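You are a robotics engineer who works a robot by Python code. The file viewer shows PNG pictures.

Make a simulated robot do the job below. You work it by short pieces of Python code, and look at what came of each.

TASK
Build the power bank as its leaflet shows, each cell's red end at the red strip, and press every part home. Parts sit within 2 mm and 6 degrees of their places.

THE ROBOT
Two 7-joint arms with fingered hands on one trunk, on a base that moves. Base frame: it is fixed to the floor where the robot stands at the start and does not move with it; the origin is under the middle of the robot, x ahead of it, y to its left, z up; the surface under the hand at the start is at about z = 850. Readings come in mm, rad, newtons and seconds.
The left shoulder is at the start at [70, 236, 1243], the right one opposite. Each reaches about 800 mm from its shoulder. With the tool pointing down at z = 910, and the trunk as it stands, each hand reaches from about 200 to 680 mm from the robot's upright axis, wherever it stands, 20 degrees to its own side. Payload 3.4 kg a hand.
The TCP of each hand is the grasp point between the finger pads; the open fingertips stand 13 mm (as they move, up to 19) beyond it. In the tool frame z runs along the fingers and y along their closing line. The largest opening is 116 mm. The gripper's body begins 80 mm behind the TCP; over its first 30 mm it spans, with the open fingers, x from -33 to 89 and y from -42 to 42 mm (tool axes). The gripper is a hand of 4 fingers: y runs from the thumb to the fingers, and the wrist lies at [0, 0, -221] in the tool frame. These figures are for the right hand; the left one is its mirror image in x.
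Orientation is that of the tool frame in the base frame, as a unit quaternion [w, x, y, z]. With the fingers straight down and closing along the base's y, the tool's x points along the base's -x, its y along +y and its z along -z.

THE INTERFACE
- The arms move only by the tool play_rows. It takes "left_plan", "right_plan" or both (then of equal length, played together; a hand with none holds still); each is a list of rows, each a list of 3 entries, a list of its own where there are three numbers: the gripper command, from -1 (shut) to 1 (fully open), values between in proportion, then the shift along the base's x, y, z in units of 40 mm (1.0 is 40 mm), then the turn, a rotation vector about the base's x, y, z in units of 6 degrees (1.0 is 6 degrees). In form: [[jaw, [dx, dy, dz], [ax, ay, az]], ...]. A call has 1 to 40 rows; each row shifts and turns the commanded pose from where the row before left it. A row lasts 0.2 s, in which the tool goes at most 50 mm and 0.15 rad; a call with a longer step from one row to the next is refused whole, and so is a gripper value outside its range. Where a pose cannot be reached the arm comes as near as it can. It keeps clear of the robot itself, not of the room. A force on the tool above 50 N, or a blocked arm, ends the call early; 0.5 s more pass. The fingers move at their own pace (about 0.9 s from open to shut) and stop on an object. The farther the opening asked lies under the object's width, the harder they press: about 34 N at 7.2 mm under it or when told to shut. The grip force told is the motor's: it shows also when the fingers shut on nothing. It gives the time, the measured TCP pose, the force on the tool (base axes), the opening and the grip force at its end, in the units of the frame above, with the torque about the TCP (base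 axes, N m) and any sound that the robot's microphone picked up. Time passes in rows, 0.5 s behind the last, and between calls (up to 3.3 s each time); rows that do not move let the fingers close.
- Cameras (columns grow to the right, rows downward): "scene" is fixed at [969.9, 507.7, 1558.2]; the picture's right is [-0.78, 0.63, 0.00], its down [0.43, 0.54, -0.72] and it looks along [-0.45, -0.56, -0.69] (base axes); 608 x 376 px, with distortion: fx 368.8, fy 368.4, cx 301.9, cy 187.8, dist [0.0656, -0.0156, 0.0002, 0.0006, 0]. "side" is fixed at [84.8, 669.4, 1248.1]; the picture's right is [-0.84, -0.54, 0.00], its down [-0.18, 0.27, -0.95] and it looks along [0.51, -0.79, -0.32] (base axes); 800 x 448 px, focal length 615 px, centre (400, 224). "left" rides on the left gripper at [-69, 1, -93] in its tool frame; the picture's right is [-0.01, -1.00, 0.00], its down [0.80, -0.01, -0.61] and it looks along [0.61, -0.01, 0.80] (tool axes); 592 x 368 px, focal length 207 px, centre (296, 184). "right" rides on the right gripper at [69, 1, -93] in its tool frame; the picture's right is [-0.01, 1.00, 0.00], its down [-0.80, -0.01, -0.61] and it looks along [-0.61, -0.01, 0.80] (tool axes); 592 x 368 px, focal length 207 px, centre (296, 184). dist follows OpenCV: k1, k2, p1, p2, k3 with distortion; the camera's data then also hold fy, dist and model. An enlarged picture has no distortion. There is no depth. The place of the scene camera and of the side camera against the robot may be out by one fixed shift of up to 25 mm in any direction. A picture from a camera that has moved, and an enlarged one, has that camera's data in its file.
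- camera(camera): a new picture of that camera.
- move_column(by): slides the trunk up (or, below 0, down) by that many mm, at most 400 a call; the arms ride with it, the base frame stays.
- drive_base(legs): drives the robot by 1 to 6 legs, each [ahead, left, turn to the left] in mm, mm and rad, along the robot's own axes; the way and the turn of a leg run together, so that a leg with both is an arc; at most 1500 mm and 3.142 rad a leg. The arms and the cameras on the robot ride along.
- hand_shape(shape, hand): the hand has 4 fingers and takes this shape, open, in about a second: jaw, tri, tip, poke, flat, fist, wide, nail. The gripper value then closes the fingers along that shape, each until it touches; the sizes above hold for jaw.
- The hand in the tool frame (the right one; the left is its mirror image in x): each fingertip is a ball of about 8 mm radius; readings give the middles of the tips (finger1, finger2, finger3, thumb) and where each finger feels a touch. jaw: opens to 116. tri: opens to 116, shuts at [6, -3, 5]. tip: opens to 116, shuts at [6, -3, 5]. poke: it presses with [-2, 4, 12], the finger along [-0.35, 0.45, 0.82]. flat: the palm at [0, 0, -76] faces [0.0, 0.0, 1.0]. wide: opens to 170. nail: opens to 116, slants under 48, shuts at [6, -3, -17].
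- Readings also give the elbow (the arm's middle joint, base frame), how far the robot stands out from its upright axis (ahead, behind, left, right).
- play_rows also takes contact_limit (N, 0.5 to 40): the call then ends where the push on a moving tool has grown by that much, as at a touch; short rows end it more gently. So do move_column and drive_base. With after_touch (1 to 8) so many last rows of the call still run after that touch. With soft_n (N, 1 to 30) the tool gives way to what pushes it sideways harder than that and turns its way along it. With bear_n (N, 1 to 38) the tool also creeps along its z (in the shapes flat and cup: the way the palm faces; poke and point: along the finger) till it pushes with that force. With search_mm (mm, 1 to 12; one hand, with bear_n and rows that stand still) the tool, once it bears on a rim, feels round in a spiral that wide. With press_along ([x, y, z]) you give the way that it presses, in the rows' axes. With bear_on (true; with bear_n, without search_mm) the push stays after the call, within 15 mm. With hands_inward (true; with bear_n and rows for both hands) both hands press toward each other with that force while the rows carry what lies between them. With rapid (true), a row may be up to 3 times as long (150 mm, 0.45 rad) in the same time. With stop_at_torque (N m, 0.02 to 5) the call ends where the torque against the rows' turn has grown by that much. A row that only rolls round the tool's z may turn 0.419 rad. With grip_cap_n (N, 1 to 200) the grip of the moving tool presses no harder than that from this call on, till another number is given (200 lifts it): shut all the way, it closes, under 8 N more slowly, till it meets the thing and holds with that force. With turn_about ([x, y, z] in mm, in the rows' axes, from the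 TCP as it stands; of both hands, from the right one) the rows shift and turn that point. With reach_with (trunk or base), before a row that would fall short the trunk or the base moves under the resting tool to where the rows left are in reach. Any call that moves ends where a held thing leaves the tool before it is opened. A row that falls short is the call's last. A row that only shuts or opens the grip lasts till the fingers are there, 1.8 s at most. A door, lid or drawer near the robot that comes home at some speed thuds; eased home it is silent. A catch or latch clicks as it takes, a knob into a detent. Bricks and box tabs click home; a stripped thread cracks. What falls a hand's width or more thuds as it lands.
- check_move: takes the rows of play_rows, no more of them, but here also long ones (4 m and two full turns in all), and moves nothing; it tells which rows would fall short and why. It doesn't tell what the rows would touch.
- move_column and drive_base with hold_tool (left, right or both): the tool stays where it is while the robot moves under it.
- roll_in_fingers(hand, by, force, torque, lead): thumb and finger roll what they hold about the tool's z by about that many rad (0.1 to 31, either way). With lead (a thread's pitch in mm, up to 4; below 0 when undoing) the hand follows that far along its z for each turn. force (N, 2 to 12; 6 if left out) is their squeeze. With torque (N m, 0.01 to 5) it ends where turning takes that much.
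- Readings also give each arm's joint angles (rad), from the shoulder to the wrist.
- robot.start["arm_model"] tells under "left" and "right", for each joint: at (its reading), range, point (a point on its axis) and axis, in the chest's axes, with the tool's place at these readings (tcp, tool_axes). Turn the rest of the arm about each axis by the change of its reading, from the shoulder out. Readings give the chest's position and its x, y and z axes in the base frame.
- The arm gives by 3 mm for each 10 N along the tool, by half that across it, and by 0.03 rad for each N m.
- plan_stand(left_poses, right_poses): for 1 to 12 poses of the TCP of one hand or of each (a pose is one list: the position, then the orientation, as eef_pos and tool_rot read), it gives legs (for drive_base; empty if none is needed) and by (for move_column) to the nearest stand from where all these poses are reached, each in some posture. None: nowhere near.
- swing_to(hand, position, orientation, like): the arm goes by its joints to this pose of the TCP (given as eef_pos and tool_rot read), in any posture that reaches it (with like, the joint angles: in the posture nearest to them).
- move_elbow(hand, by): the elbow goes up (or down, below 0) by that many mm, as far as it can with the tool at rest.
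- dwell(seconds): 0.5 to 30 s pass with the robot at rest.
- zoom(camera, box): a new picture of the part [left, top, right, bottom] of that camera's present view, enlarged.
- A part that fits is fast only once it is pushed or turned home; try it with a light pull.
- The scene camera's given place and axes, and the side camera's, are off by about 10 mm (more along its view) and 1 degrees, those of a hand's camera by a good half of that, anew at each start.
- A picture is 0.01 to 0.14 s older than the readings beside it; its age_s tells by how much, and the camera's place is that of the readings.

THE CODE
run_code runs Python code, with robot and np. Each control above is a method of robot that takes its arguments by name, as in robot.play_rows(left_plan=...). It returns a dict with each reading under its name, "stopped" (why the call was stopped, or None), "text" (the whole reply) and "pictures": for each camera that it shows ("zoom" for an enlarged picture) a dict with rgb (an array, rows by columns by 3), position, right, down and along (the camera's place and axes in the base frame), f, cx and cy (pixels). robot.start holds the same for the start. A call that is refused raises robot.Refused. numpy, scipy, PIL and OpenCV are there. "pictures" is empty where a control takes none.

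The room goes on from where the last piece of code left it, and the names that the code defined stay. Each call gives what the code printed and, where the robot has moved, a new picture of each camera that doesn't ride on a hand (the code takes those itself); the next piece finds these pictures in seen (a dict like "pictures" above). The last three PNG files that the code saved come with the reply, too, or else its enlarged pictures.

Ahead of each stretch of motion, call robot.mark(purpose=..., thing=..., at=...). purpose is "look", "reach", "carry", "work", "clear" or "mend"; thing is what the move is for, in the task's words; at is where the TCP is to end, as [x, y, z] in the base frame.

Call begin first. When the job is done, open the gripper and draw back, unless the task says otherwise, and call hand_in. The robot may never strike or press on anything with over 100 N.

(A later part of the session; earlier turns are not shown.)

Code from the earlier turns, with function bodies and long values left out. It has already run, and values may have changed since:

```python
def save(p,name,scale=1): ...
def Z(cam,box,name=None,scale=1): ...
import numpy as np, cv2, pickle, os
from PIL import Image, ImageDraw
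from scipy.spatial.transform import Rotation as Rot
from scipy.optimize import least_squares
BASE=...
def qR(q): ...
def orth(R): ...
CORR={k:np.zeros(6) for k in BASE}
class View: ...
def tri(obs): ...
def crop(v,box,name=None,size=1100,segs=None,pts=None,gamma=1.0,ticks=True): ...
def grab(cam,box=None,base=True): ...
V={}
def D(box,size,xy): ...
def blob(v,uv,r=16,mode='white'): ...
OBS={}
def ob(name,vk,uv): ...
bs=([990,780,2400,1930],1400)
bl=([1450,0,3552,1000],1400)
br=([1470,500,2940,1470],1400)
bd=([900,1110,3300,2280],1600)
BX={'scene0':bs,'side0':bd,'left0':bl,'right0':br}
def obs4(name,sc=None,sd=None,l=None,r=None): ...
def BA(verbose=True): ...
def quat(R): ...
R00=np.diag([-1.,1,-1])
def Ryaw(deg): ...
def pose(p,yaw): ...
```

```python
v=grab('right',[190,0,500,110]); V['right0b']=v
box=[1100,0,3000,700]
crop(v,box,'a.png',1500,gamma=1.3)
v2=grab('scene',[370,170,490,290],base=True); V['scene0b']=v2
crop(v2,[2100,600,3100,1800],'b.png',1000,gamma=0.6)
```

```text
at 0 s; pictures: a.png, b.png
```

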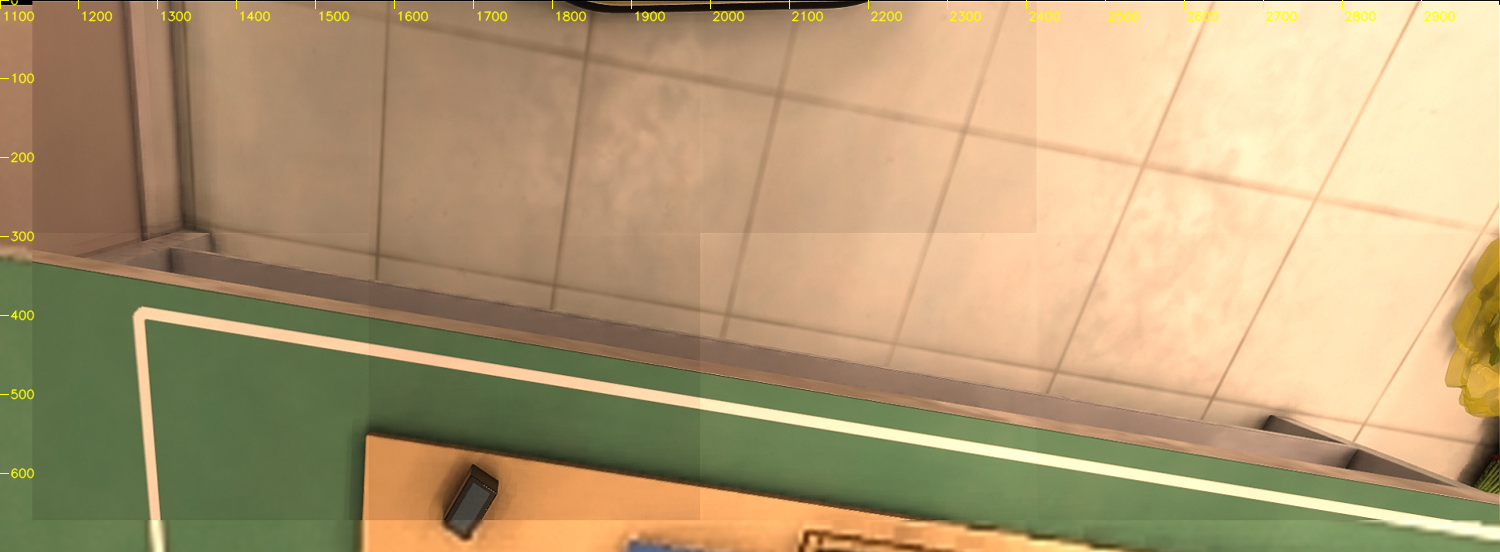

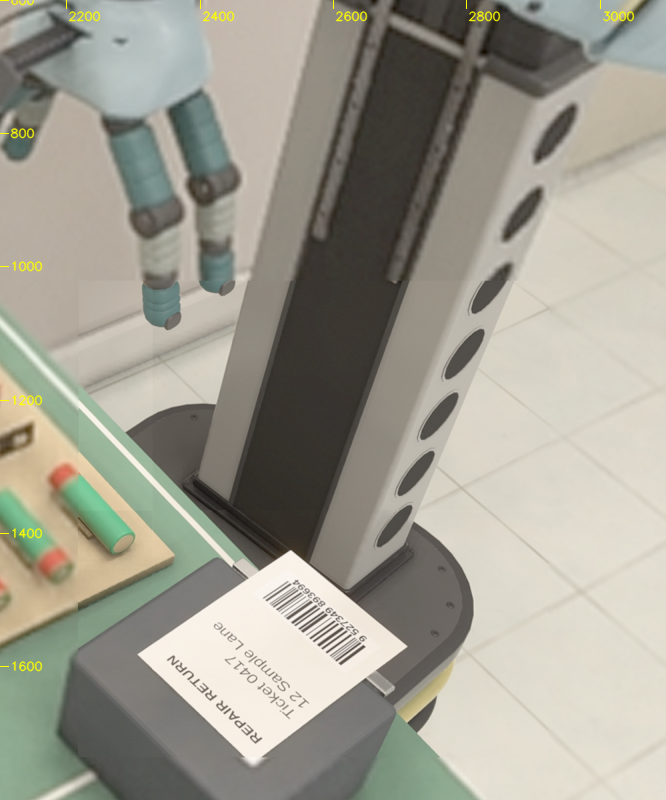

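```python
v=V['right0b']; B=([1100,0,3000,700],1500)
print('legR foot',v.onz(D(*B,(207,233)),0),v.onz(D(*B,(183,229)),0))
print('legL foot',v.onz(D(*B,(1270,416)),0))
print('table edge',v.onz(D(*B,(400,319)),852),v.onz(D(*B,(1300,473)),852))
for z in (100,200,300,400,500,600): print(z,'shelf',v.onz(D(*B,(168,247)),z),v.onz(D(*B,(1356,449)),z),'base',v.onz(D(*B,(620,12)),z),v.onz(D(*B,(830,6)),z))
print('wall foot',v.onz(D(*B,(180,100)),0),v.onz(D(*B,(184,220)),0))
B2=([1500,1200,4800,2688],1100)
print(tri([(v,D(*B,(168,247))),(V['side0'],D(*B2,(658,337)))]))
B3=([1200,600,2800,1500],1000); vl=V['left0']
for z in (150,200,250,300): print(z,[vl.onz(D(*B3,xy),z) for xy in [(310,160),(618,205),(316,280),(385,345),(388,272),(537,274)]])
B4=([2100,600,3100,1800],1000)
print('col foot',tri([(vl,D(*B3,(388,274))),(V['scene0b'],D(*B4,(348,590)))]),tri([(vl,D(*B3,(537,276))),(V['scene0b'],D(*B4,(200,478)))]))
```

```text
legR foot [ 399.79 -532.18    0.  ] [ 395.74 -557.68    0.  ]
legL foot [604.65 720.64   0.  ]
table edge [ 365.21 -226.08  852.  ] [427.78 148.49 852.  ]
100 shelf [ 403.75 -546.66  100.  ] [617.97 765.02 100.  ] base [229.29 -92.54 100.  ] [227.81  97.7  100.  ]
200 shelf [ 395.34 -515.18  200.  ] [591.44 685.55 200.  ] base [235.64 -99.47 200.  ] [234.28  74.68 200.  ]
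300 shelf [ 386.93 -483.7   300.  ] [564.9  606.08 300.  ] base [ 241.98 -106.4   300.  ] [240.75  51.65 300.  ]
400 shelf [ 378.52 -452.22  400.  ] [538.37 526.61 400.  ] base [ 248.33 -113.34  400.  ] [247.22  28.63 400.  ]
500 shelf [ 370.1  -420.74  500.  ] [511.84 447.14 500.  ] base [ 254.67 -120.27  500.  ] [253.69   5.6  500.  ]
600 shelf [ 361.69 -389.26  600.  ] [485.31 367.67 600.  ] base [ 261.01 -127.2   600.  ] [260.16 -17.42 600.  ]
wall foot [ 284.9  -534.98    0.  ] [ 387.55 -554.68    0.  ]
(array([ 364.14, -396.16,  577.6 ]), [array([0.6, 1.4]), array([1.8, 0.3])])
150 [array([ 76.16, 226.6 , 150.  ]), array([   3.23, -245.49,  150.  ]), array([-141.45,  223.85,  150.  ]), array([-281.15,  106.06,  150.  ]), array([-124.59,  105.29,  150.  ]), array([-126.96, -139.7 ,  150.  ])]
200 [array([101.26, 223.24, 200.  ]), array([  31.82, -226.31,  200.  ]), array([-105.96,  220.62,  200.  ]), array([-238.98,  108.46,  200.  ]), array([-89.9 , 107.72, 200.  ]), array([ -92.15, -125.58,  200.  ])]
250 [array([126.37, 219.88, 250.  ]), array([  60.4 , -207.13,  250.  ]), array([-70.46, 217.38, 250.  ]), array([-196.81,  110.85,  250.  ]), array([-55.21, 110.15, 250.  ]), array([ -57.35, -111.45,  250.  ])]
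300 [array([151.47, 216.52, 300.  ]), array([  88.99, -187.95,  300.  ]), array([-34.97, 214.15, 300.  ]), array([-154.65,  113.24,  300.  ]), array([-20.52, 112.58, 300.  ]), array([-22.55, -97.32, 300.  ])]
col foot (array([-37.54, 111.44, 280.  ]), [array([ 0.1, -0.3]), array([ 0.4, -0.2])]) (array([ -86.15, -121.9 ,  214.64]), [array([-0.2,  0.4]), array([-0.4,  0.2])])
at 0 s; pictures: none, as the robot has not moved
```

```python
lib2=r'''
def Rz(a): return Rot.from_euler('z',a,degrees=True).as_matrix()
class Frame:
    def __init__(s,o,yaw=None,R=None): s.o=np.array(o,float); s.R=Rz(yaw) if R is None else R; s.yaw=np.degrees(np.arctan2(s.R[1,0],s.R[0,0]))
    def w(s,p): return np.asarray(p,float)@s.R.T+s.o
    def l(s,P): return (np.asarray(P,float)-s.o)@s.R
def ortho(v,fr,xr,yr,z,name=None,ppm=None,gamma=1.0,grid=None,size=1200,segs=None):
    # picture: right = +x of frame, up = +y
    ppm=ppm or size/max(xr[1]-xr[0],(yr[1]-yr[0])*1.3)
    W=int((xr[1]-xr[0])*ppm);H=int((yr[1]-yr[0])*ppm)
    X,Y=np.meshgrid(xr[0]+(np.arange(W)+.5)/ppm,yr[1]-(np.arange(H)+.5)/ppm)
    a=v.sample(v.proj(fr.w(np.stack([X,Y,np.full_like(X,z)],-1))))
    if gamma!=1: a=(255*(a/255.)**gamma).astype(np.uint8)
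    a=np.ascontiguousarray(a)
    if segs is not None:
        for sg in segs:
            q=fr.l(v.onz(v.proj(np.array(sg[:2],float)),fr.o[2]+z)); col=sg[2] if len(sg)>2 else (0,255,255)
            T=lambda q:(int(round(((q[0]-xr[0])*ppm-.5)*16)),int(round(((yr[1]-q[1])*ppm-.5)*16)))
            if np.abs(q).max()<1e3: cv2.line(a,T(q[0]),T(q[1]),col,1,cv2.LINE_AA,4)
    st=grid or [t for t in (1,2,5,10,20,50) if t*ppm>=45][0]
    for u in np.arange(np.ceil(xr[0]/st)*st,xr[1],st):
        Xp=int((u-xr[0])*ppm); cv2.line(a,(Xp,0),(Xp,8),(255,255,0),1); cv2.putText(a,'%g'%u,(Xp+2,20),0,0.4,(255,255,0),1,cv2.LINE_AA)
        for w in np.arange(np.ceil(yr[0]/st)*st,yr[1],st):
            cv2.circle(a,(Xp,int((yr[1]-w)*ppm)),1,(0,255,255),-1)
    for u in np.arange(np.ceil(yr[0]/st)*st,yr[1],st):
        Xp=int((yr[1]-u)*ppm); cv2.line(a,(0,Xp),(8,Xp),(255,255,0),1); cv2.putText(a,'%g'%u,(10,Xp+4),0,0.4,(255,255,0),1,cv2.LINE_AA)
    if name: Image.fromarray(a).save(name)
    return a
def stack(ims,name,axis=0):
    if axis==0:
        W=max(i.shape[1] for i in ims); a=np.concatenate([np.pad(i,((0,4),(0,W-i.shape[1]),(0,0))) for i in ims],0)
    else:
        H=max(i.shape[0] for i in ims); a=np.concatenate([np.pad(i,((0,H-i.shape[0]),(0,4),(0,0))) for i in ims],1)
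    if name: Image.fromarray(a).save(name)
    return a
def boxsegs(fr,x0,x1,y0,y1,z0,z1,col=(0,255,255)):
    S=[]
    c=[(x0,y0),(x1,y0),(x1,y1),(x0,y1)]
    for i in range(4):
        a,b=c[i],c[(i+1)%4]
        S.append((fr.w([*a,z1]),fr.w([*b,z1]),col))
        if z0!=z1:
            S.append((fr.w([*a,z0]),fr.w([*b,z0]),col)); S.append((fr.w([*a,z0]),fr.w([*a,z1]),col))
    return S
'''
open('lib2.py','w').write(lib2); exec(lib2)
def BA(verbose=True,groups=None,extra_views=()):
    names=[n for n in OBS if len(OBS[n])>1]
    cams=list(BASE); ev=list(extra_views)
    P0=np.array([tri([(V[a],b) for a,b in OBS[n].items()])[0] for n in names])
    x0=np.r_[np.concatenate([CORR[c] for c in cams]),np.concatenate([V[k].extra for k in ev]) if ev else [],P0.ravel()]
    n0=24+6*len(ev)
    groups=[['p%d'%i for i in range(8)]+['m%d'%i for i in range(8)],['padA','padB','padC','padD'],['trNR','trNL','trFL']]
    idx={n:i for i,n in enumerate(names)}
    byv={}
    for n in names:
        for vk,uv in OBS[n].items(): byv.setdefault(vk,[]).append((idx[n],uv,0.4 if n[0] in 'pm' and n[1].isdigit() else 1.2))
    byv={k:(np.array([a for a,b,c in l]),np.array([b for a,b,c in l]),np.array([c for a,b,c in l])) for k,l in byv.items()}
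    def res(x):
        C={c:x[6*i:6*i+6] for i,c in enumerate(cams)}; E={k:x[24+6*i:30+6*i] for i,k in enumerate(ev)}; P=x[n0:].reshape(-1,3); r=[]
        for vk,(ii,uv,sg) in byv.items():
            r.append(((V[vk].proj(P[ii],C[V[vk].cam],E.get(vk))-uv)/sg[:,None]).ravel())
        for c in cams:
            s=(0.012,12) if c in('side','scene') else (0.006,3.5)
            r.append(C[c][:3]/s[0]); r.append(C[c][3:]/s[1])
        for k in ev: r.append(E[k][:3]/0.001); r.append(E[k][3:]/0.3)
        for g,s in zip(groups,(0.03,0.15,0.2)):
            z=np.array([P[idx[n],2] for n in g if n in idx]); r.append((z-z.mean())/s)
        return np.concatenate(r)
    o=least_squares(res,x0,x_scale='jac',loss='soft_l1',f_scale=2)
    for i,c in enumerate(cams): CORR[c]=o.x[6*i:6*i+6].copy()
    for i,k in enumerate(ev): V[k].extra=o.x[24+6*i:30+6*i].copy()
    PT=dict(zip(names,o.x[n0:].reshape(-1,3)))
    if verbose:
        for c in cams: print(c,np.degrees(CORR[c][:3]),CORR[c][3:])
        for k in ev: print(' extra',k,np.degrees(V[k].extra[:3]),V[k].extra[3:])
        for vk,(ii,uv,sg) in byv.items(): print(vk,'rms',np.sqrt(((V[vk].proj(o.x[n0:].reshape(-1,3)[ii])-uv)**2).mean()).round(2),end='; ')
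    return PT
PT=BA()
def mkS():
    P=np.array([PT['p%d'%i] for i in range(7)]); M=np.array([PT['m%d'%i] for i in range(7)])
    d=np.polyfit(np.arange(7),(P+M)/2,1)
    yaw=np.degrees(np.arctan2(d[0][1],d[0][0])); o=d[1]+3.5*d[0]; o[2]=P[:,2].mean()
    print('\npitch',np.linalg.norm(d[0]),'yaw',yaw,'o',o)
    return Frame(o,yaw)
S=mkS()
for n in ['p0','m0','padA','padB','padC','padD','trNR','trNL','trFL','but','pcb1','pcb2','pcb3','pcb4','r0','r7','b0','b7']: print(n,S.l(PT[n]))
ortho(V['scene0'],S,(-130,300),(-250,250),6,'a.png',ppm=2.4)
```

```text
side [-0.39 -0.19 -0.7 ] [-1.78  5.06 -3.46]
scene [ 0.07 -1.14 -0.01] [ 3.56 15.02 -4.63]
left [-1.02  0.07  0.24] [1.13 2.47 1.63]
right [ 0.18 -0.26  0.17] [-0.25  2.54  1.  ]
scene0 rms 0.62; left0 rms 0.5; right0 rms 0.35; side0 rms 0.52; 
pitch 22.060711816604282 yaw -9.210202384875261 o [549.05 -31.35 864.23]
p0 [-77.22 -22.8    0.  ]
m0 [-77.23  22.8   -0.  ]
padA [-86.66 -56.89   4.77]
padB [ -86.67 -120.55    4.8 ]
padC [  85.98 -120.27    4.83]
padD [ 85.76 -57.34   4.84]
trNR [-110.72 -233.14   -3.97]
trNL [-110.77  233.04   -3.84]
trFL [285.08 233.13  -3.96]
but [ -49.93 -142.07   16.97]
pcb1 [147.89 122.27  -1.23]
pcb2 [123.01  99.86  -1.55]
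pcb3 [166.86  51.55  -1.23]
pcb4 [192.43  74.81  -1.49]
r0 [-78.87  81.47   7.04]
r7 [75.57 80.98  6.81]
b0 [-78.59 118.94   6.52]
b7 [ 75.66 118.59   7.06]
at 0 s; pictures: a.png
```

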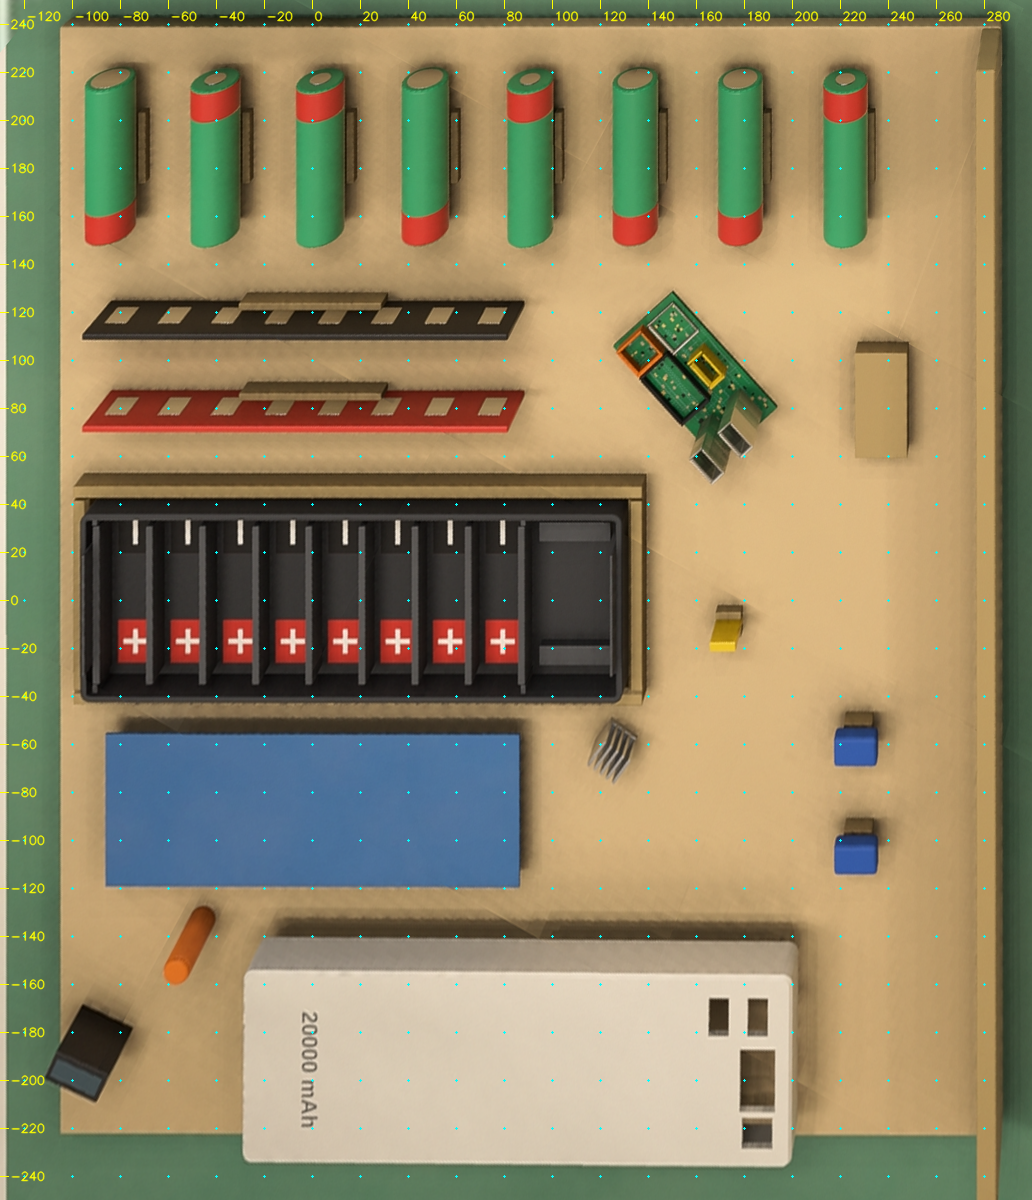

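```python
AM=robot.start['arm_model']
def fk(h,q):
    m=AM[h]; R=np.eye(3); t=np.zeros(3); pts=[]; axs=[]
    for i in range(7):
        a=np.array(m['axis'][i]); a=a/np.linalg.norm(a); p=np.array(m['point'][i])
        pts.append(R@p+t); axs.append(R@a)
        Ri=Rot.from_rotvec(a*(q[i]-m['at'][i])).as_matrix()
        t=t+R@(p-Ri@p); R=R@Ri
    return R@np.array(m['tcp'])+t, R@orth(np.array(m['tool_axes']).T), np.array(pts), np.array(axs)
def ik(h,p,R,q0,it=80):
    q=np.array(q0,float); rg=np.array(AM[h]['range']); mid=rg.mean(1); half=np.ptp(rg,axis=1)/2
    for k in range(it):
        pp,RR,pts,axs=fk(h,q)
        e=np.r_[(p-pp)/300,Rot.from_matrix(R@RR.T).as_rotvec()]
        J=np.vstack([np.cross(axs,pp-pts).T/300,axs.T])
        Ji=J.T@np.linalg.inv(J@J.T+1e-4*np.eye(6))
        u=(q-mid)/half; g=-0.3*u**5
        dq=Ji@e+(np.eye(7)-Ji@J)@g*(k<it-10)
        dq*=min(1,0.3/max(1e-9,np.abs(dq).max()))
        q=np.clip(q+dq,rg[:,0],rg[:,1])
    pp,RR,pts,axs=fk(h,q)
    err=np.linalg.norm(p-pp)+300*np.linalg.norm(Rot.from_matrix(R@RR.T).as_rotvec())
    return q,err,np.minimum(q-rg[:,0],rg[:,1]-q),pts
Lp=[((0,120,20),0),((0,-34,20),0),((-84,186,10),90),((-84,186,60),-90),((222,186,10),90),((222,186,10),-90),((-77,0,20),90),((-77,0,60),-90),((77,0,20),90),((77,0,20),-90),((175,70,15),-137+180),((110,22,25),0)]
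Rp=[((125,-60,10),60),((172,-5,10),0),((-50,-142,15),0),((-88,-182,15),-25),((110,0,25),90),((110,0,25),0),((0,-88,10),0),((0,0,25),0),((90,-185,15),0),((228,-55,15),0),((228,-100,15),0),((110,22,40),90)]
def evalstand(bx,by,th,dz,verbose=False):
    C=Frame([bx,by,1243.7+dz],th); out=[]
    for h,PP in (('left',Lp),('right',Rp)):
        worst=9; ey=[]
        for p,yw in PP:
            q,err,mg,pts=ik(h,C.l(S.w(p)),C.R.T@Ryaw(S.yaw+yw),AM[h]['at'])
            m=mg.min() if err<1 else -1
            worst=min(worst,m); ey.append(C.w(pts[3])[1])
            if verbose: print(h,p,yw,q,round(err,1),round(m,2),C.w(pts[3]))
        out+= [round(worst,2),round(min(ey)),round(max(ey))]
    return out
for bx in (180,220,260):
    for by in (-30,20):
        for th in (-9,):
            for dz in (0,80):
                print(bx,by,th,dz,evalstand(bx,by,th,dz))
```

```text
180 -30 -9 0 [np.float64(0.01), 229, 444, -1, -444, -436]
180 -30 -9 80 [np.float64(0.15), 211, 433, -1, -443, -437]
180 20 -9 0 [np.float64(0.05), 229, 462, -1, -396, -386]
180 20 -9 80 [np.float64(0.13), 208, 451, -1, -400, -388]
220 -30 -9 0 [-1, 226, 453, -1, -443, -436]
220 -30 -9 80 [np.float64(0.06), 221, 440, -1, -444, -437]
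220 20 -9 0 [-1, 225, 468, -1, -417, -386]
220 20 -9 80 [np.float64(0.1), 221, 457, -1, -397, -388]
260 -30 -9 0 [-1, 216, 462, -1, -442, -435]
260 -30 -9 80 [-1, 216, 446, -1, -449, -437]
260 20 -9 0 [-1, 216, 476, -1, -423, -386]
260 20 -9 80 [np.float64(0.0), 216, 461, -1, -398, -388]
at 0 s; pictures: none, as the robot has not moved
```

```python
print(evalstand(200,20,-9.2,60,True))
```

```text
left (0, 120, 20) 0 [ 1.11  0.74 -1.73  1.98 -2.09  1.3  -0.23] 0.0 0.53 [ 523.11  372.78 1201.76]
left (0, -34, 20) 0 [ 1.22  0.18 -1.84  1.63 -1.95  1.28 -0.02] 0.0 0.58 [ 558.4   223.73 1202.31]
left (-84, 186, 10) 90 [ 0.77  1.08 -1.58  2.28 -2.34  1.31  1.31] 0.0 0.23 [ 446.48  449.92 1193.67]
left (-84, 186, 60) -90 [ 0.96  1.14 -1.63  2.41 -2.21  1.37 -1.8 ] 0.0 0.1 [ 454.    457.74 1222.39]
left (222, 186, 10) 90 [ 1.19  0.36 -1.6   0.83 -1.73  1.21  0.51] 0.0 0.76 [ 558.85  270.33 1205.58]
left (222, 186, 10) -90 [ 1.21  0.35 -1.65  0.83 -1.69  1.2  -2.63] 0.0 0.37 [ 560.28  270.04 1209.28]
left (-77, 0, 20) 90 [ 1.16  0.32 -1.88  1.96 -2.11  1.34  1.77] 0.0 0.55 [ 552.38  263.19 1188.69]
left (-77, 0, 60) -90 [ 1.33  0.31 -1.91  2.05 -1.98  1.33 -1.31] 0.0 0.46 [ 568.08  257.97 1230.34]
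left (77, 0, 20) 90 [ 1.22  0.23 -1.76  1.43 -1.88  1.26  1.28] 0.0 0.63 [ 560.32  236.77 1205.63]
left (77, 0, 20) -90 [ 1.24  0.23 -1.79  1.43 -1.86  1.25 -1.86] 0.0 0.63 [ 562.02  235.63 1210.28]
left (175, 70, 15) 43 [ 1.21  0.24 -1.68  1.04 -1.79  1.24  0.04] 0.0 0.64 [ 560.47  237.81 1205.98]
left (110, 22, 25) 0 [ 1.23  0.26 -1.74  1.34 -1.84  1.26 -0.42] 0.0 0.66 [ 562.22  243.18 1210.58]
right (125, -60, 10) 60 [-1.15  2.57  0.78  1.59 -1.39  0.77  1.74] 364.7 -1 [ 431.72 -390.28 1383.83]
right (172, -5, 10) 0 [-1.15  2.57  0.84  1.43 -1.29  0.8   2.74] 473.9 -1 [ 431.93 -389.43 1385.06]
right (-50, -142, 15) 0 [-1.15  2.57  0.58  2.19  1.16 -0.72  0.25] 169.9 -1 [ 430.4  -393.86 1379.52]
right (-88, -182, 15) -25 [-1.15  2.57  0.43  2.32  0.95 -0.7   0.83] 116.2 -1 [ 428.93 -396.76 1376.81]
right (110, 0, 25) 90 [-1.15  2.57  0.88  1.63 -1.43  0.83  1.37] 412.9 -1 [ 432.05 -388.81 1386.02]
right (110, 0, 25) 0 [-1.15  2.57  0.87  1.63 -1.43  0.83  2.94] 412.8 -1 [ 432.04 -388.85 1385.95]
right (0, -88, 10) 0 [-1.15  2.57  0.24  2.02  1.01 -0.11  0.95] 387.2 -1 [ 426.38 -400.83 1373.94]
right (0, 0, 25) 0 [-1.1   2.57  0.29  2.01  0.52 -0.05  1.67] 525.2 -1 [ 423.15 -399.14 1386.19]
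right (90, -185, 15) 0 [-1.15  2.57  0.57  1.72 -1.4   0.66  2.64] 174.9 -1 [ 430.3  -394.08 1379.29]
right (228, -55, 15) 0 [-1.15  2.57  0.78  1.24 -1.11  0.82  2.45] 471.5 -1 [ 431.72 -390.29 1383.82]
right (228, -100, 15) 0 [-1.15  2.57  0.74  1.22 -1.06  0.81  2.34] 426.0 -1 [ 431.48 -391.08 1382.75]
right (110, 22, 40) 90 [-1.15  2.57  0.92  1.62 -1.42  0.87  1.4 ] 426.1 -1 [ 432.14 -388.16 1387.09]
[np.float64(0.1), 224, 458, -1, -401, -388]
at 0 s; pictures: none, as the robot has not moved
```

```python
LpA=[((0,120,20),0),((-84,186,10),90),((-84,186,60),90),((-40,186,10),90),((-40,186,60),-90),((222,186,10),90),((222,186,10),-90),((-77,0,60),90),((-77,0,60),-90),((77,0,20),-90),((175,70,15),43)]
LpB=[((125,-60,10),60),((172,-5,10),0),((-50,-142,15),0),((-88,-182,15),-25),((110,0,25),90),((0,-88,10),0),((90,-185,15),0),((228,-55,15),0),((228,-100,15),0),((228,-100,60),0),((110,22,40),90)]
def ev2(bx,by,th,dz,PP,verbose=False):
    C=Frame([bx,by,1243.7+dz],th); ms=[]
    for p,yw in PP:
        q,err,mg,pts=ik('left',C.l(S.w(p)),C.R.T@Ryaw(S.yaw+yw),AM['left']['at'],50)
        m=mg.min() if err<1 else -1; ms.append(m)
        if verbose: print(p,yw,q,round(err,1),round(m,2),C.w(pts[3]))
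    return round(float(min(ms)),2),int(np.argmin(ms))
for bx,by,th in [(230,-20,-9),(230,-50,-9),(260,-50,-9),(260,-30,-5),(280,-40,0),(200,-30,-20),(220,-30,-18),(230,0,-20)]:
    print(bx,by,th,[(dz,ev2(bx,by,th,dz,LpA),ev2(bx,by,th,dz,LpB)) for dz in (-60,0,60,120)])
```

```text
230 -20 -9 [(-60, (-1.0, 1), (0.15, 3)), (0, (-1.0, 1), (-1.0, 8)), (60, (-1.0, 2), (-1.0, 8)), (120, (0.16, 2), (-1.0, 6))]
230 -50 -9 [(-60, (-1.0, 1), (0.24, 3)), (0, (-1.0, 1), (0.25, 3)), (60, (-1.0, 2), (-1.0, 8)), (120, (0.15, 2), (-1.0, 7))]
260 -50 -9 [(-60, (-1.0, 1), (0.18, 3)), (0, (-1.0, 1), (0.2, 3)), (60, (-1.0, 2), (0.23, 3)), (120, (0.08, 2), (-1.0, 8))]
260 -30 -5 [(-60, (-1.0, 1), (0.07, 3)), (0, (-1.0, 1), (0.09, 6)), (60, (-1.0, 2), (-1.0, 8)), (120, (0.12, 2), (-1.0, 6))]
280 -40 0 [(-60, (-1.0, 1), (0.01, 3)), (0, (-1.0, 1), (0.02, 6)), (60, (-1.0, 2), (-1.0, 6)), (120, (0.12, 2), (-1.0, 6))]
200 -30 -20 [(-60, (-1.0, 1), (0.42, 3)), (0, (-1.0, 1), (0.42, 3)), (60, (-1.0, 2), (0.38, 8)), (120, (0.12, 2), (-1.0, 8))]
220 -30 -18 [(-60, (-1.0, 1), (0.34, 3)), (0, (-1.0, 1), (0.35, 3)), (60, (-1.0, 2), (0.35, 3)), (120, (0.1, 2), (-1.0, 8))]
230 0 -20 [(-60, (-1.0, 1), (0.27, 3)), (0, (-1.0, 1), (0.27, 3)), (60, (-1.0, 2), (0.28, 3)), (120, (0.07, 2), (-1.0, 8))]
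at 0 s; pictures: none, as the robot has not moved
```

```python
print('table corner',V['side0'].onz(np.array([643*6,222*6.]),850), S.l(V['side0'].onz(np.array([643*6,222*6.]),850)))
LOG=[]
def rep(r,keys=('left_eef_pos','left_tool_rot','left_contact_force','left_moment','left_opening','left_grip_force')):
    global last
    last=r; LOG.append({k:v for k,v in r.items() if k!='pictures'})
    p=np.array(r['left_eef_pos']); R=qR(r['left_tool_rot'])
    e=Rot.from_matrix(S.R.T@R@R00.T).as_euler('xyz',degrees=True)
    extra=[l for l in r['text'].split('\n') if not any(l.startswith(k) for k in ('time','left_','right_','trunk','robot x','stands','chest'))]
    print('t %.1f S'%r['time'],S.l(p),'rpy',e,'F',S.R.T@np.array(r['left_contact_force']),'M',S.R.T@np.array(r['left_moment']),'open',r['left_opening'],'grip',r['left_grip_force'],'stop:',r['stopped'],extra)
    return r
robot.mark(purpose='reach',thing='black strip',at=[781,-31,1253])
r=rep(robot.drive_base(legs=[[224,32,-0.332]]))
print(r['text'])
if not r['stopped']:
    r=rep(robot.move_column(by=150)); print(r['text'])
```

```text
table corner [ 311.17 -556.87  850.  ] [-150.7  -556.82  -14.23]
t 6.4 S [204.04  67.07 238.57] rpy [-0.02  0.11 -6.77] F [ 0.43 -0.13 -0.6 ] M [ 0.    0.04 -0.01] open 115.6 grip 0.1 stop: stopped in leg 1: the robot was blocked (the scanner: something stands in the base's way); the commanded pose is now the measured one ['stops so far: 1', "stopped in leg 1: the robot was blocked (the scanner: something stands in the base's way); the commanded pose is now the measured one"]
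time: 6.4
left_eef_pos: [761.2, 2.2, 1102.8]
left_tool_rot: [-0.001, 0.139, 0.99, 0.0]
left_contact_force: [0.4, -0.2, -0.6]
left_moment: [0.01, 0.04, -0.01]
left_opening: 115.6
left_grip_force: 0.1
left_shape: jaw
left_fingertips: [[-19.1, 66.5, 4.9], [19.2, 65.7, 5.5], [18.0, -65.7, 5.5], [-19.3, -65.8, 5.2]]
left_joint angles: [1.475, 0.536, -1.169, 1.419, -1.714, 1.904, -0.728]
left_elbow: [609.4, 252.1, 1231.5]
right_eef_pos: [515.0, -271.3, 1189.6]
right_tool_rot: [-0.001, 0.14, 0.99, 0.0]
right_contact_force: [-0.9, 0.6, 0.7]
right_moment: [-0.03, 0.0, 0.01]
right_opening: 115.7
right_grip_force: 0.0
right_shape: jaw
right_fingertips: [[19.1, 66.6, 5.1], [-18.8, 66.3, 4.9], [-19.2, -65.7, 5.2], [18.8, -66.4, 5.3]]
right_joint angles: [-0.216, 2.559, 0.606, 2.056, -0.625, 1.302, 2.347]
right_elbow: [239.6, -397.0, 1468.4]
trunk travel left (down, up): [-750.0, 190.0]
robot x, y, heading: [202.4, 1.1, -0.278]
stands out: [630.0, 263.0, 428.0, 447.0]
chest position: [208.4, -1.1, 1243.4]
chest axes: [[0.9608, -0.2773, -0.0027], [0.2773, 0.9608, 0.0001], [0.0025, -0.0008, 1.0]]
stops so far: 1
stopped in leg 1: the robot was blocked (the scanner: something stands in the base's way); the commanded pose is now the measured one
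at 6 s; pictures: scene, side
```

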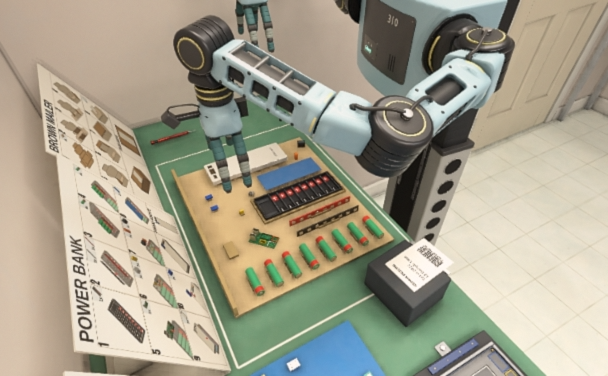

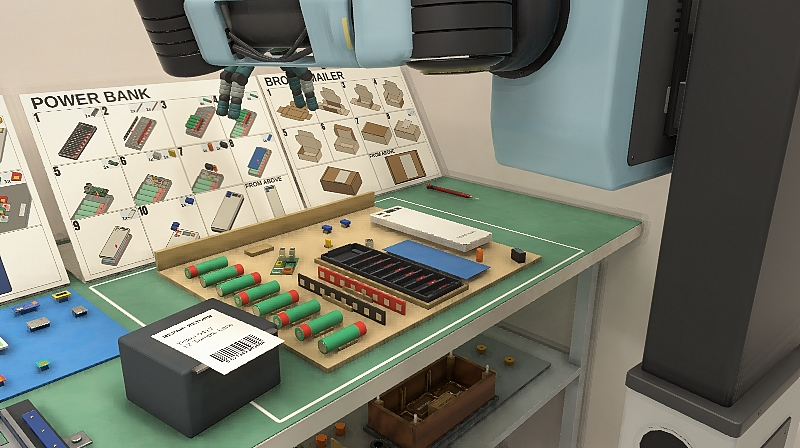

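```python
for dz in (-120,-80,-40,0,60,100,130): print(dz,ev2(208.4-3.5,-1.1+1,-16.1,dz,LpA),ev2(208.4-3.5,0,-16.1,dz,LpB))
r=robot.camera(camera='left'); save(r['pictures']['left'],'a.png',2); print(r['pictures']['left']['position'])
r=robot.camera(camera='right'); save(r['pictures']['right'],'b.png',2); print(r['pictures']['right']['position'])
Z('side',[200,125,310,195],'c.png',1.3)
```

```text
-120 (-1.0, 1) (0.25, 3)
-80 (-1.0, 1) (0.25, 3)
-40 (-1.0, 1) (0.2, 8)
0 (-1.0, 1) (-1.0, 8)
60 (-1.0, 2) (-1.0, 8)
100 (0.1, 2) (-1.0, 7)
130 (0.19, 2) (-1.0, 6)
[ 829.4  -16.3 1195.5]
[ 447.8 -252.  1282.8]
at 6 s; pictures: a.png, b.png, c.png
```

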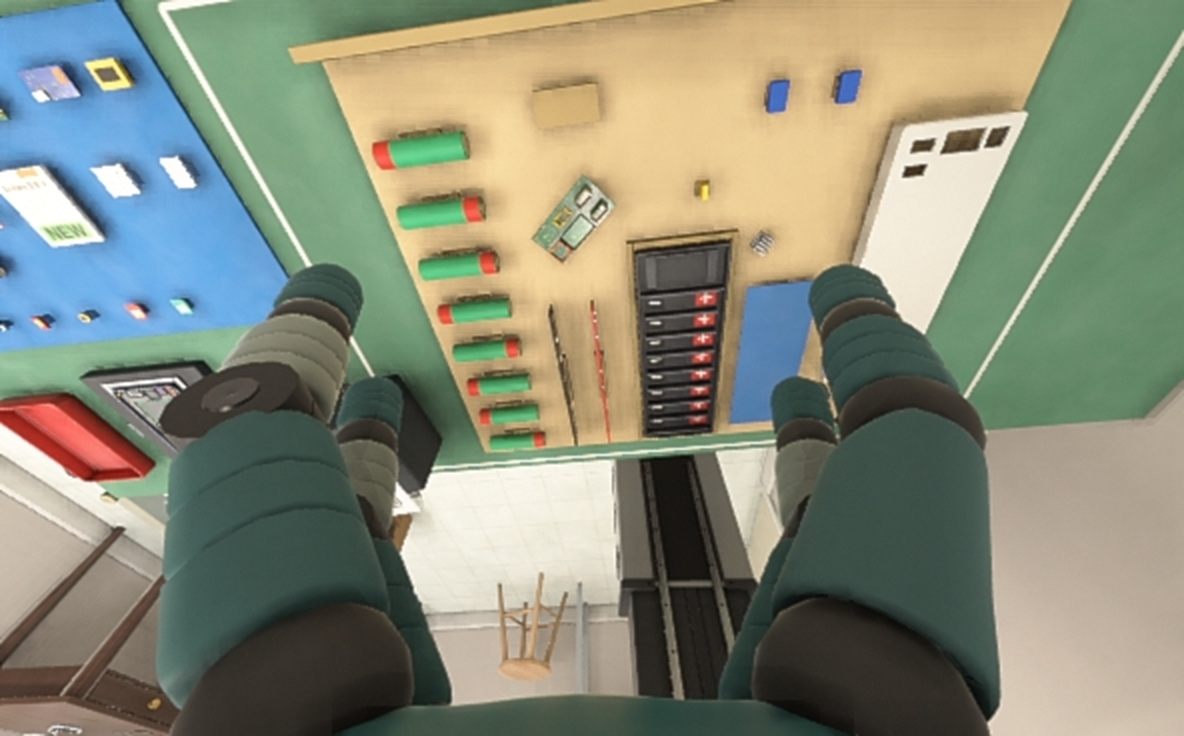

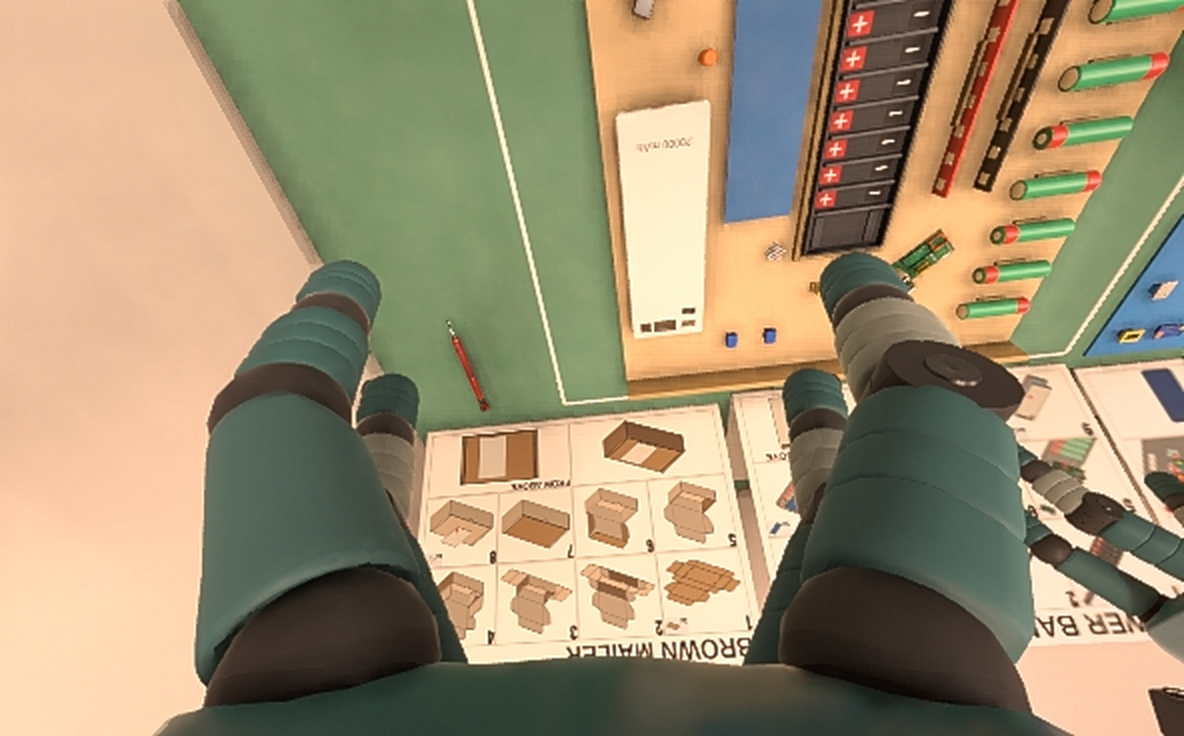

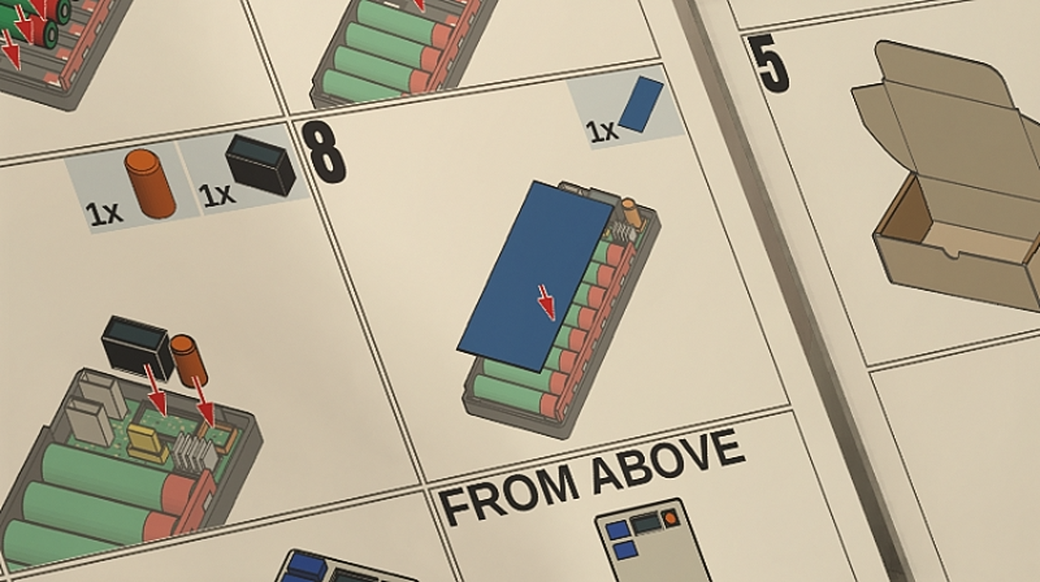

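```python
V['left1']=grab('left',[175,20,520,230])
V['right1']=grab('right',[300,0,560,190])
def marks(vk,which=None,occl=()):
    v=V[vk]; out={}
    for n in which or (['p%d'%i for i in range(8)]+['m%d'%i for i in range(8)]):
        i=int(n[1]); P=S.w([(i-3.5)*22.0,-22.8 if n[0]=='p' else 22.8,0])
        uv=v.proj(P); sc=np.linalg.norm(v.proj(P+S.R@[1,0,0])-uv)*0.5+np.linalg.norm(v.proj(P+S.R@[0,1,0])-uv)*0.5
        r=int(max(10,sc*8.5))
        if not(r+30<uv[0]<v.W-r-30 and r+30<uv[1]<v.H-r-30): continue
        try: c=blob(v,uv,r)
        except Exception as e: continue
        out[n]=c; print(n,np.round(c-uv,1),end=' ')
    print(); return out
m1=marks('left1'); m2=marks('right1')
crop(V['left1'],[1050,100,3120,1400],'a.png',1500,pts=list(m1.values())+[PT[n] for n in PT if n[0] not in 'pm' or n[1] in 'ac'])
crop(V['right1'],[1800,0,3360,1150],'b.png',1300,pts=list(m2.values())+[PT[n] for n in PT if n[0] not in 'pm' or n[1] in 'ac'])
```

```text
p0 [0.1 0.3] p1 [ 0.3 -0.2] p2 [ 0.4 -0.4] p3 [ 0.5 -0.8] p4 [ 0.5 -1.3] p5 [ 0.4 -1.4] p6 [ 0.9 -2.4] p7 [ 1.  -3.2] m0 [-0.  -1.1] m1 [ 0.1 -1.5] m2 [ 0.1 -1.6] m3 [ 0.2 -1.8] m4 [ 0.1 -2.1] m5 [ 0.  -2.4] m6 [ 0.3 -2.7] m7 [ 0.3 -3.1] 
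p2 [-8.7 12.4] p3 [-8.5 11.7] p4 [-8.4 11.1] p5 [-8.3 10.6] p6 [-8.2  9.8] p7 [-8.1  9.5] m2 [-9.7 13.3] m3 [-9.5 12.7] m4 [-9.4 11.9] m5 [-9.2 11.2] m6 [-9.2 10.7] m7 [-9.1 10.2]
at 6 s; pictures: a.png, b.png
```

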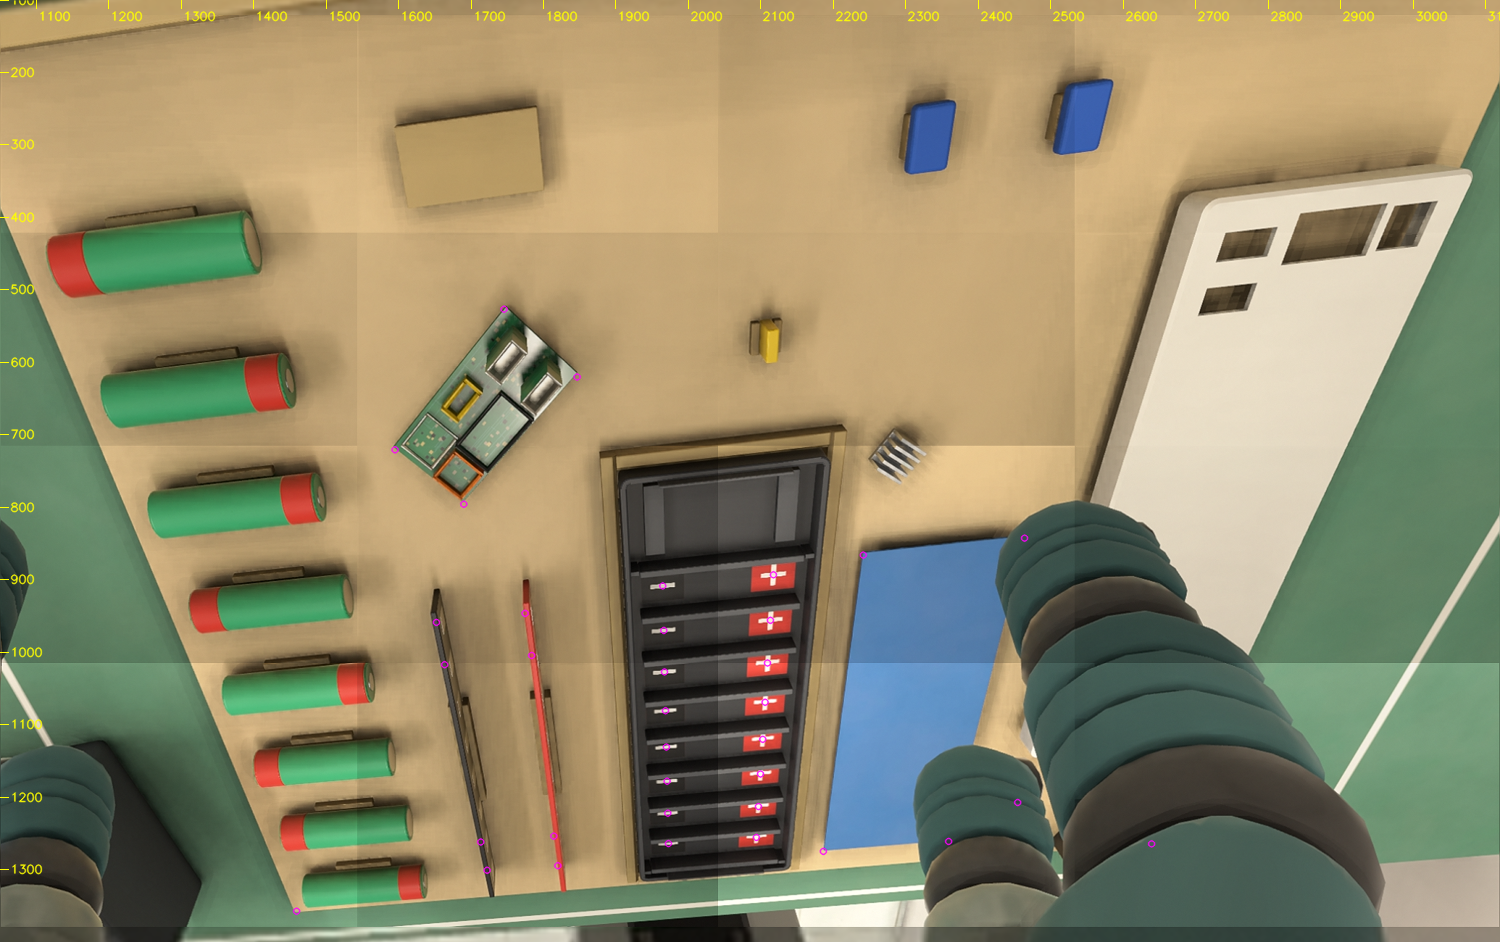

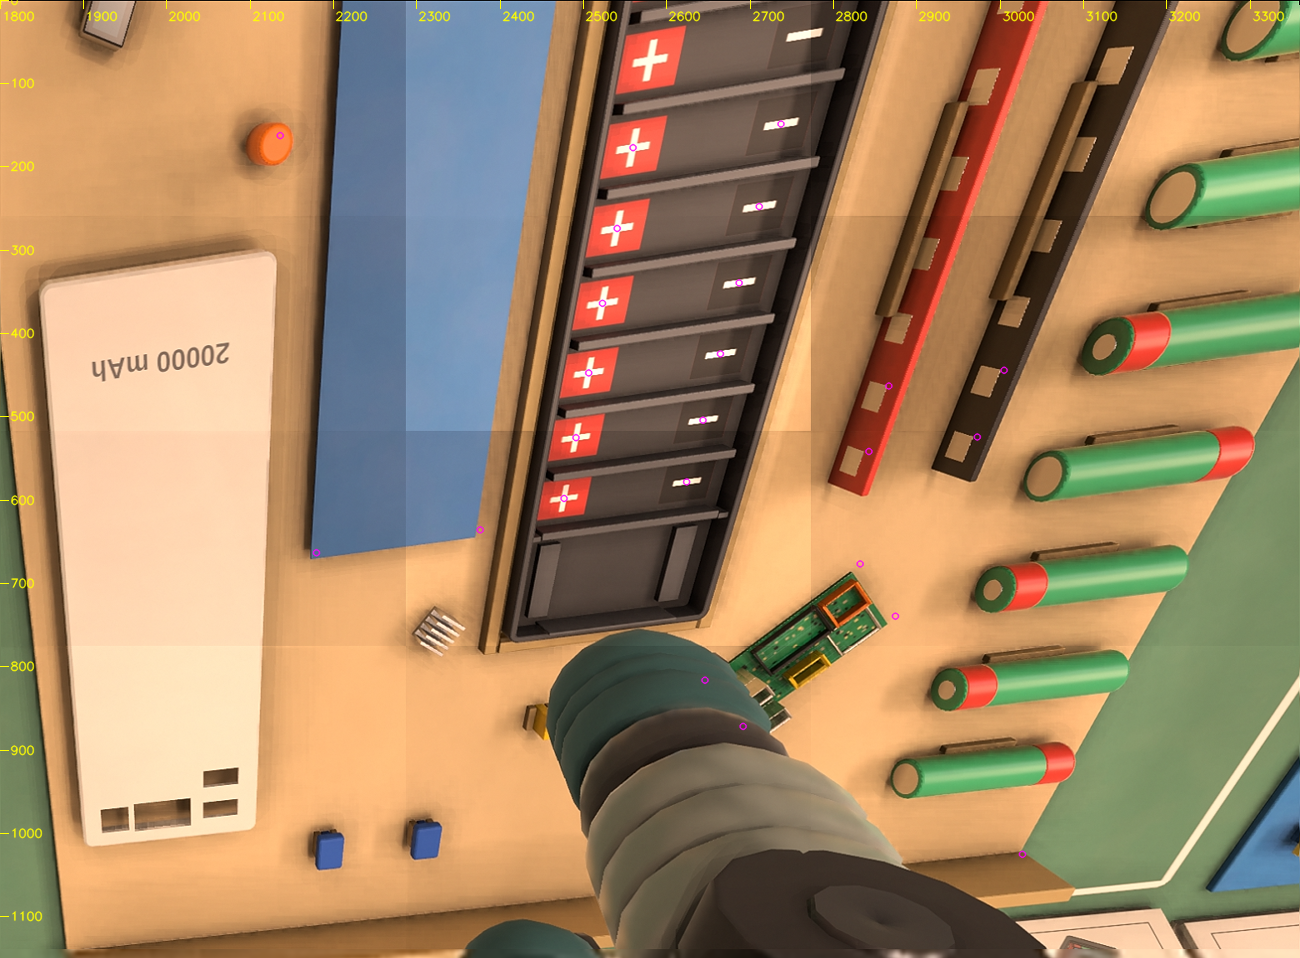

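```python
for n,c in m1.items():
    if (n[0]=='p' and int(n[1])>=6) or (n[0]=='m' and int(n[1])>=2): ob(n,'left1',c)
for n,c in m2.items(): ob(n,'right1',c)
BX['left1']=([1050,100,3120,1400],1500); BX['right1']=([1800,0,3360,1150],1300)
def o1(n,vk,xy): ob(n,vk,D(*BX[vk],xy))
def corner(v,uv,w=5):
    g=cv2.cvtColor(v.img[int(uv[1])-30:int(uv[1])+30,int(uv[0])-30:int(uv[0])+30],cv2.COLOR_RGB2GRAY)
    o=np.array([int(uv[0])-30,int(uv[1])-30])
    c=cv2.cornerSubPix(g,np.float32([[uv-o-.5]]),(w,w),(-1,-1),(3,40,0.01))[0,0]
    return c+o+.5
o1('padA','left1',(823,851)); o1('padD','left1',(863,552)); o1('padC','right1',(311,558)); o1('padD','right1',(475,537))
o1('pcb1','left1',(395,446)); o1('pcb2','left1',(463,502)); o1('pcb3','left1',(577,374)); o1('pcb4','left1',(505,308))
o1('pcb2','right1',(851,572)); o1('pcb1','right1',(887,625)); o1('but','right1',(273,145)); o1('trNL','left1',(295,910))
# wooden block top corners
o1('w1','left1',(396,127)); o1('w2','left1',(536,107)); o1('w3','left1',(543,190)); o1('w4','left1',(407,208))
o1('w1','scene0',(382,747)); o1('w2','scene0',(341,665)); o1('w3','scene0',(392,648)); o1('w4','scene0',(433,728))
o1('w1','side0',(377,263)); o1('w3','side0',(496,247)); o1('w4','side0',(409,273)); o1('w2','side0',(465,234))
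PT=BA(extra_views=['left0','left1','right0','right1']); S=mkS()
for n in ['p0','m0','padA','padB','padC','padD','trNR','trNL','trFL','but','pcb1','pcb2','pcb3','pcb4','r0','r7','b0','b7','w1','w2','w3','w4']: print(n,S.l(PT[n]),{vk:np.round(V[vk].proj(PT[n])-uv,1).tolist() for vk,uv in OBS[n].items()})
```

```text
side [-0.42 -0.2  -0.68] [-1.15  5.97 -8.44]
scene [ 0.09 -1.07 -0.  ] [ 1.59 16.61 -9.15]
left [-1.03  0.07  0.24] [1.35 1.28 1.47]
right [ 0.18 -0.19  0.12] [-2.15  1.46 -0.1 ]
 extra left0 [-0.03 -0.03  0.03] [-0.11  0.12 -0.04]
 extra left1 [ 0.02  0.03 -0.02] [ 0.12 -0.11  0.05]
 extra right0 [-0.01 -0.08  0.06] [-0.14  0.08  0.08]
 extra right1 [ 0.01  0.07 -0.05] [ 0.12 -0.07 -0.08]
scene0 rms 0.91; left0 rms 0.48; right0 rms 0.39; right1 rms 0.36; left1 rms 0.52; side0 rms 0.8; 
pitch 22.201475534775994 yaw -9.224044590132346 o [549.32 -32.53 861.71]
p0 [-77.73 -22.95   0.  ] {'scene0': [-0.2, -0.1], 'left0': [-0.1, -0.0], 'right0': [0.0, -0.1]}
m0 [-77.72  22.94  -0.  ] {'left0': [0.1, 0.0], 'right0': [0.2, 0.0]}
padA [-87.29 -57.19   4.78] {'scene0': [0.6, -0.7], 'side0': [-1.4, 0.9], 'left0': [1.0, 1.6], 'right0': [0.6, 0.1], 'left1': [0.7, -0.5]}
padB [ -87.28 -121.35    4.79] {'scene0': [0.3, 0.2], 'side0': [0.3, 0.2], 'left0': [0.8, -0.2], 'right0': [0.8, -0.1]}
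padC [  86.46 -121.02    4.82] {'scene0': [-0.4, 0.6], 'side0': [0.7, 0.2], 'left0': [-0.1, 0.2], 'right0': [0.1, -0.1], 'right1': [0.3, 0.9]}
padD [ 86.49 -57.46   4.81] {'scene0': [0.2, 1.1], 'side0': [-0.9, 0.1], 'right0': [-0.2, -0.3], 'left1': [0.7, 1.0], 'right1': [-0.4, 0.1]}
trNR [-111.53 -234.65   -4.01] {'scene0': [-1.0, 1.3], 'side0': [0.5, -1.8], 'left0': [-0.8, 0.2], 'right0': [-0.0, 0.2]}
trNL [-111.43  234.65   -3.9 ] {'scene0': [-0.4, 0.8], 'side0': [-0.3, 0.1], 'left0': [-0.1, 0.4], 'right0': [-0.2, -0.2], 'left1': [0.8, 0.2]}
trFL [287.27 234.89  -3.97] {'scene0': [0.1, 0.1], 'side0': [0.1, -0.2]}
but [ -50.27 -143.28   16.82] {'scene0': [-0.3, 1.5], 'side0': [-0.1, 1.4], 'left0': [1.0, 1.8], 'right0': [-1.0, 0.3], 'right1': [1.2, 0.1]}
pcb1 [149.21 123.1   -1.23] {'scene0': [-0.3, -0.3], 'side0': [0.3, 0.4], 'right0': [-0.2, 2.2], 'left1': [-0.7, 0.3], 'right1': [-0.6, -0.8]}
pcb2 [123.94 100.6   -1.6 ] {'scene0': [-0.2, -2.1], 'side0': [-0.6, 0.8], 'right0': [-0.0, -0.1], 'left1': [0.5, -0.7], 'right1': [0.8, -0.1]}
pcb3 [168.02  52.05  -1.23] {'side0': [0.1, -0.1], 'right0': [0.2, -0.1], 'left1': [-0.0, -0.1]}
pcb4 [193.32  75.34  -1.32] {'scene0': [1.4, 0.7], 'side0': [2.3, -0.9], 'left1': [-1.1, -1.2]}
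r0 [-79.4   82.04   7.07] {'scene0': [0.1, 0.9], 'side0': [0.3, -0.3]}
r7 [76.19 81.6   6.85] {'scene0': [0.0, 0.1], 'side0': [0.0, -0.0]}
b0 [-79.1  119.77   6.55] {'scene0': [0.2, 1.4], 'side0': [0.4, -0.5]}
b7 [ 76.3  119.46   7.11] {'scene0': [0.0, 0.2], 'side0': [0.1, -0.1]}
w1 [248.97 101.67   2.87] {'left1': [-0.6, 0.6], 'scene0': [-1.7, 1.1], 'side0': [1.3, -0.2]}
w2 [249.14  58.13   3.75] {'left1': [1.0, 0.7], 'scene0': [-0.2, 3.3], 'side0': [-0.5, -0.8]}
w3 [227.38  58.31   3.5 ] {'left1': [0.6, 0.1], 'scene0': [0.4, -0.2], 'side0': [-0.9, 0.1]}
w4 [227.39 102.09   4.17] {'left1': [0.6, 0.3], 'scene0': [-0.6, -3.6], 'side0': [-2.7, 1.2]}
at 6 s; pictures: none, as the robot has not moved
```

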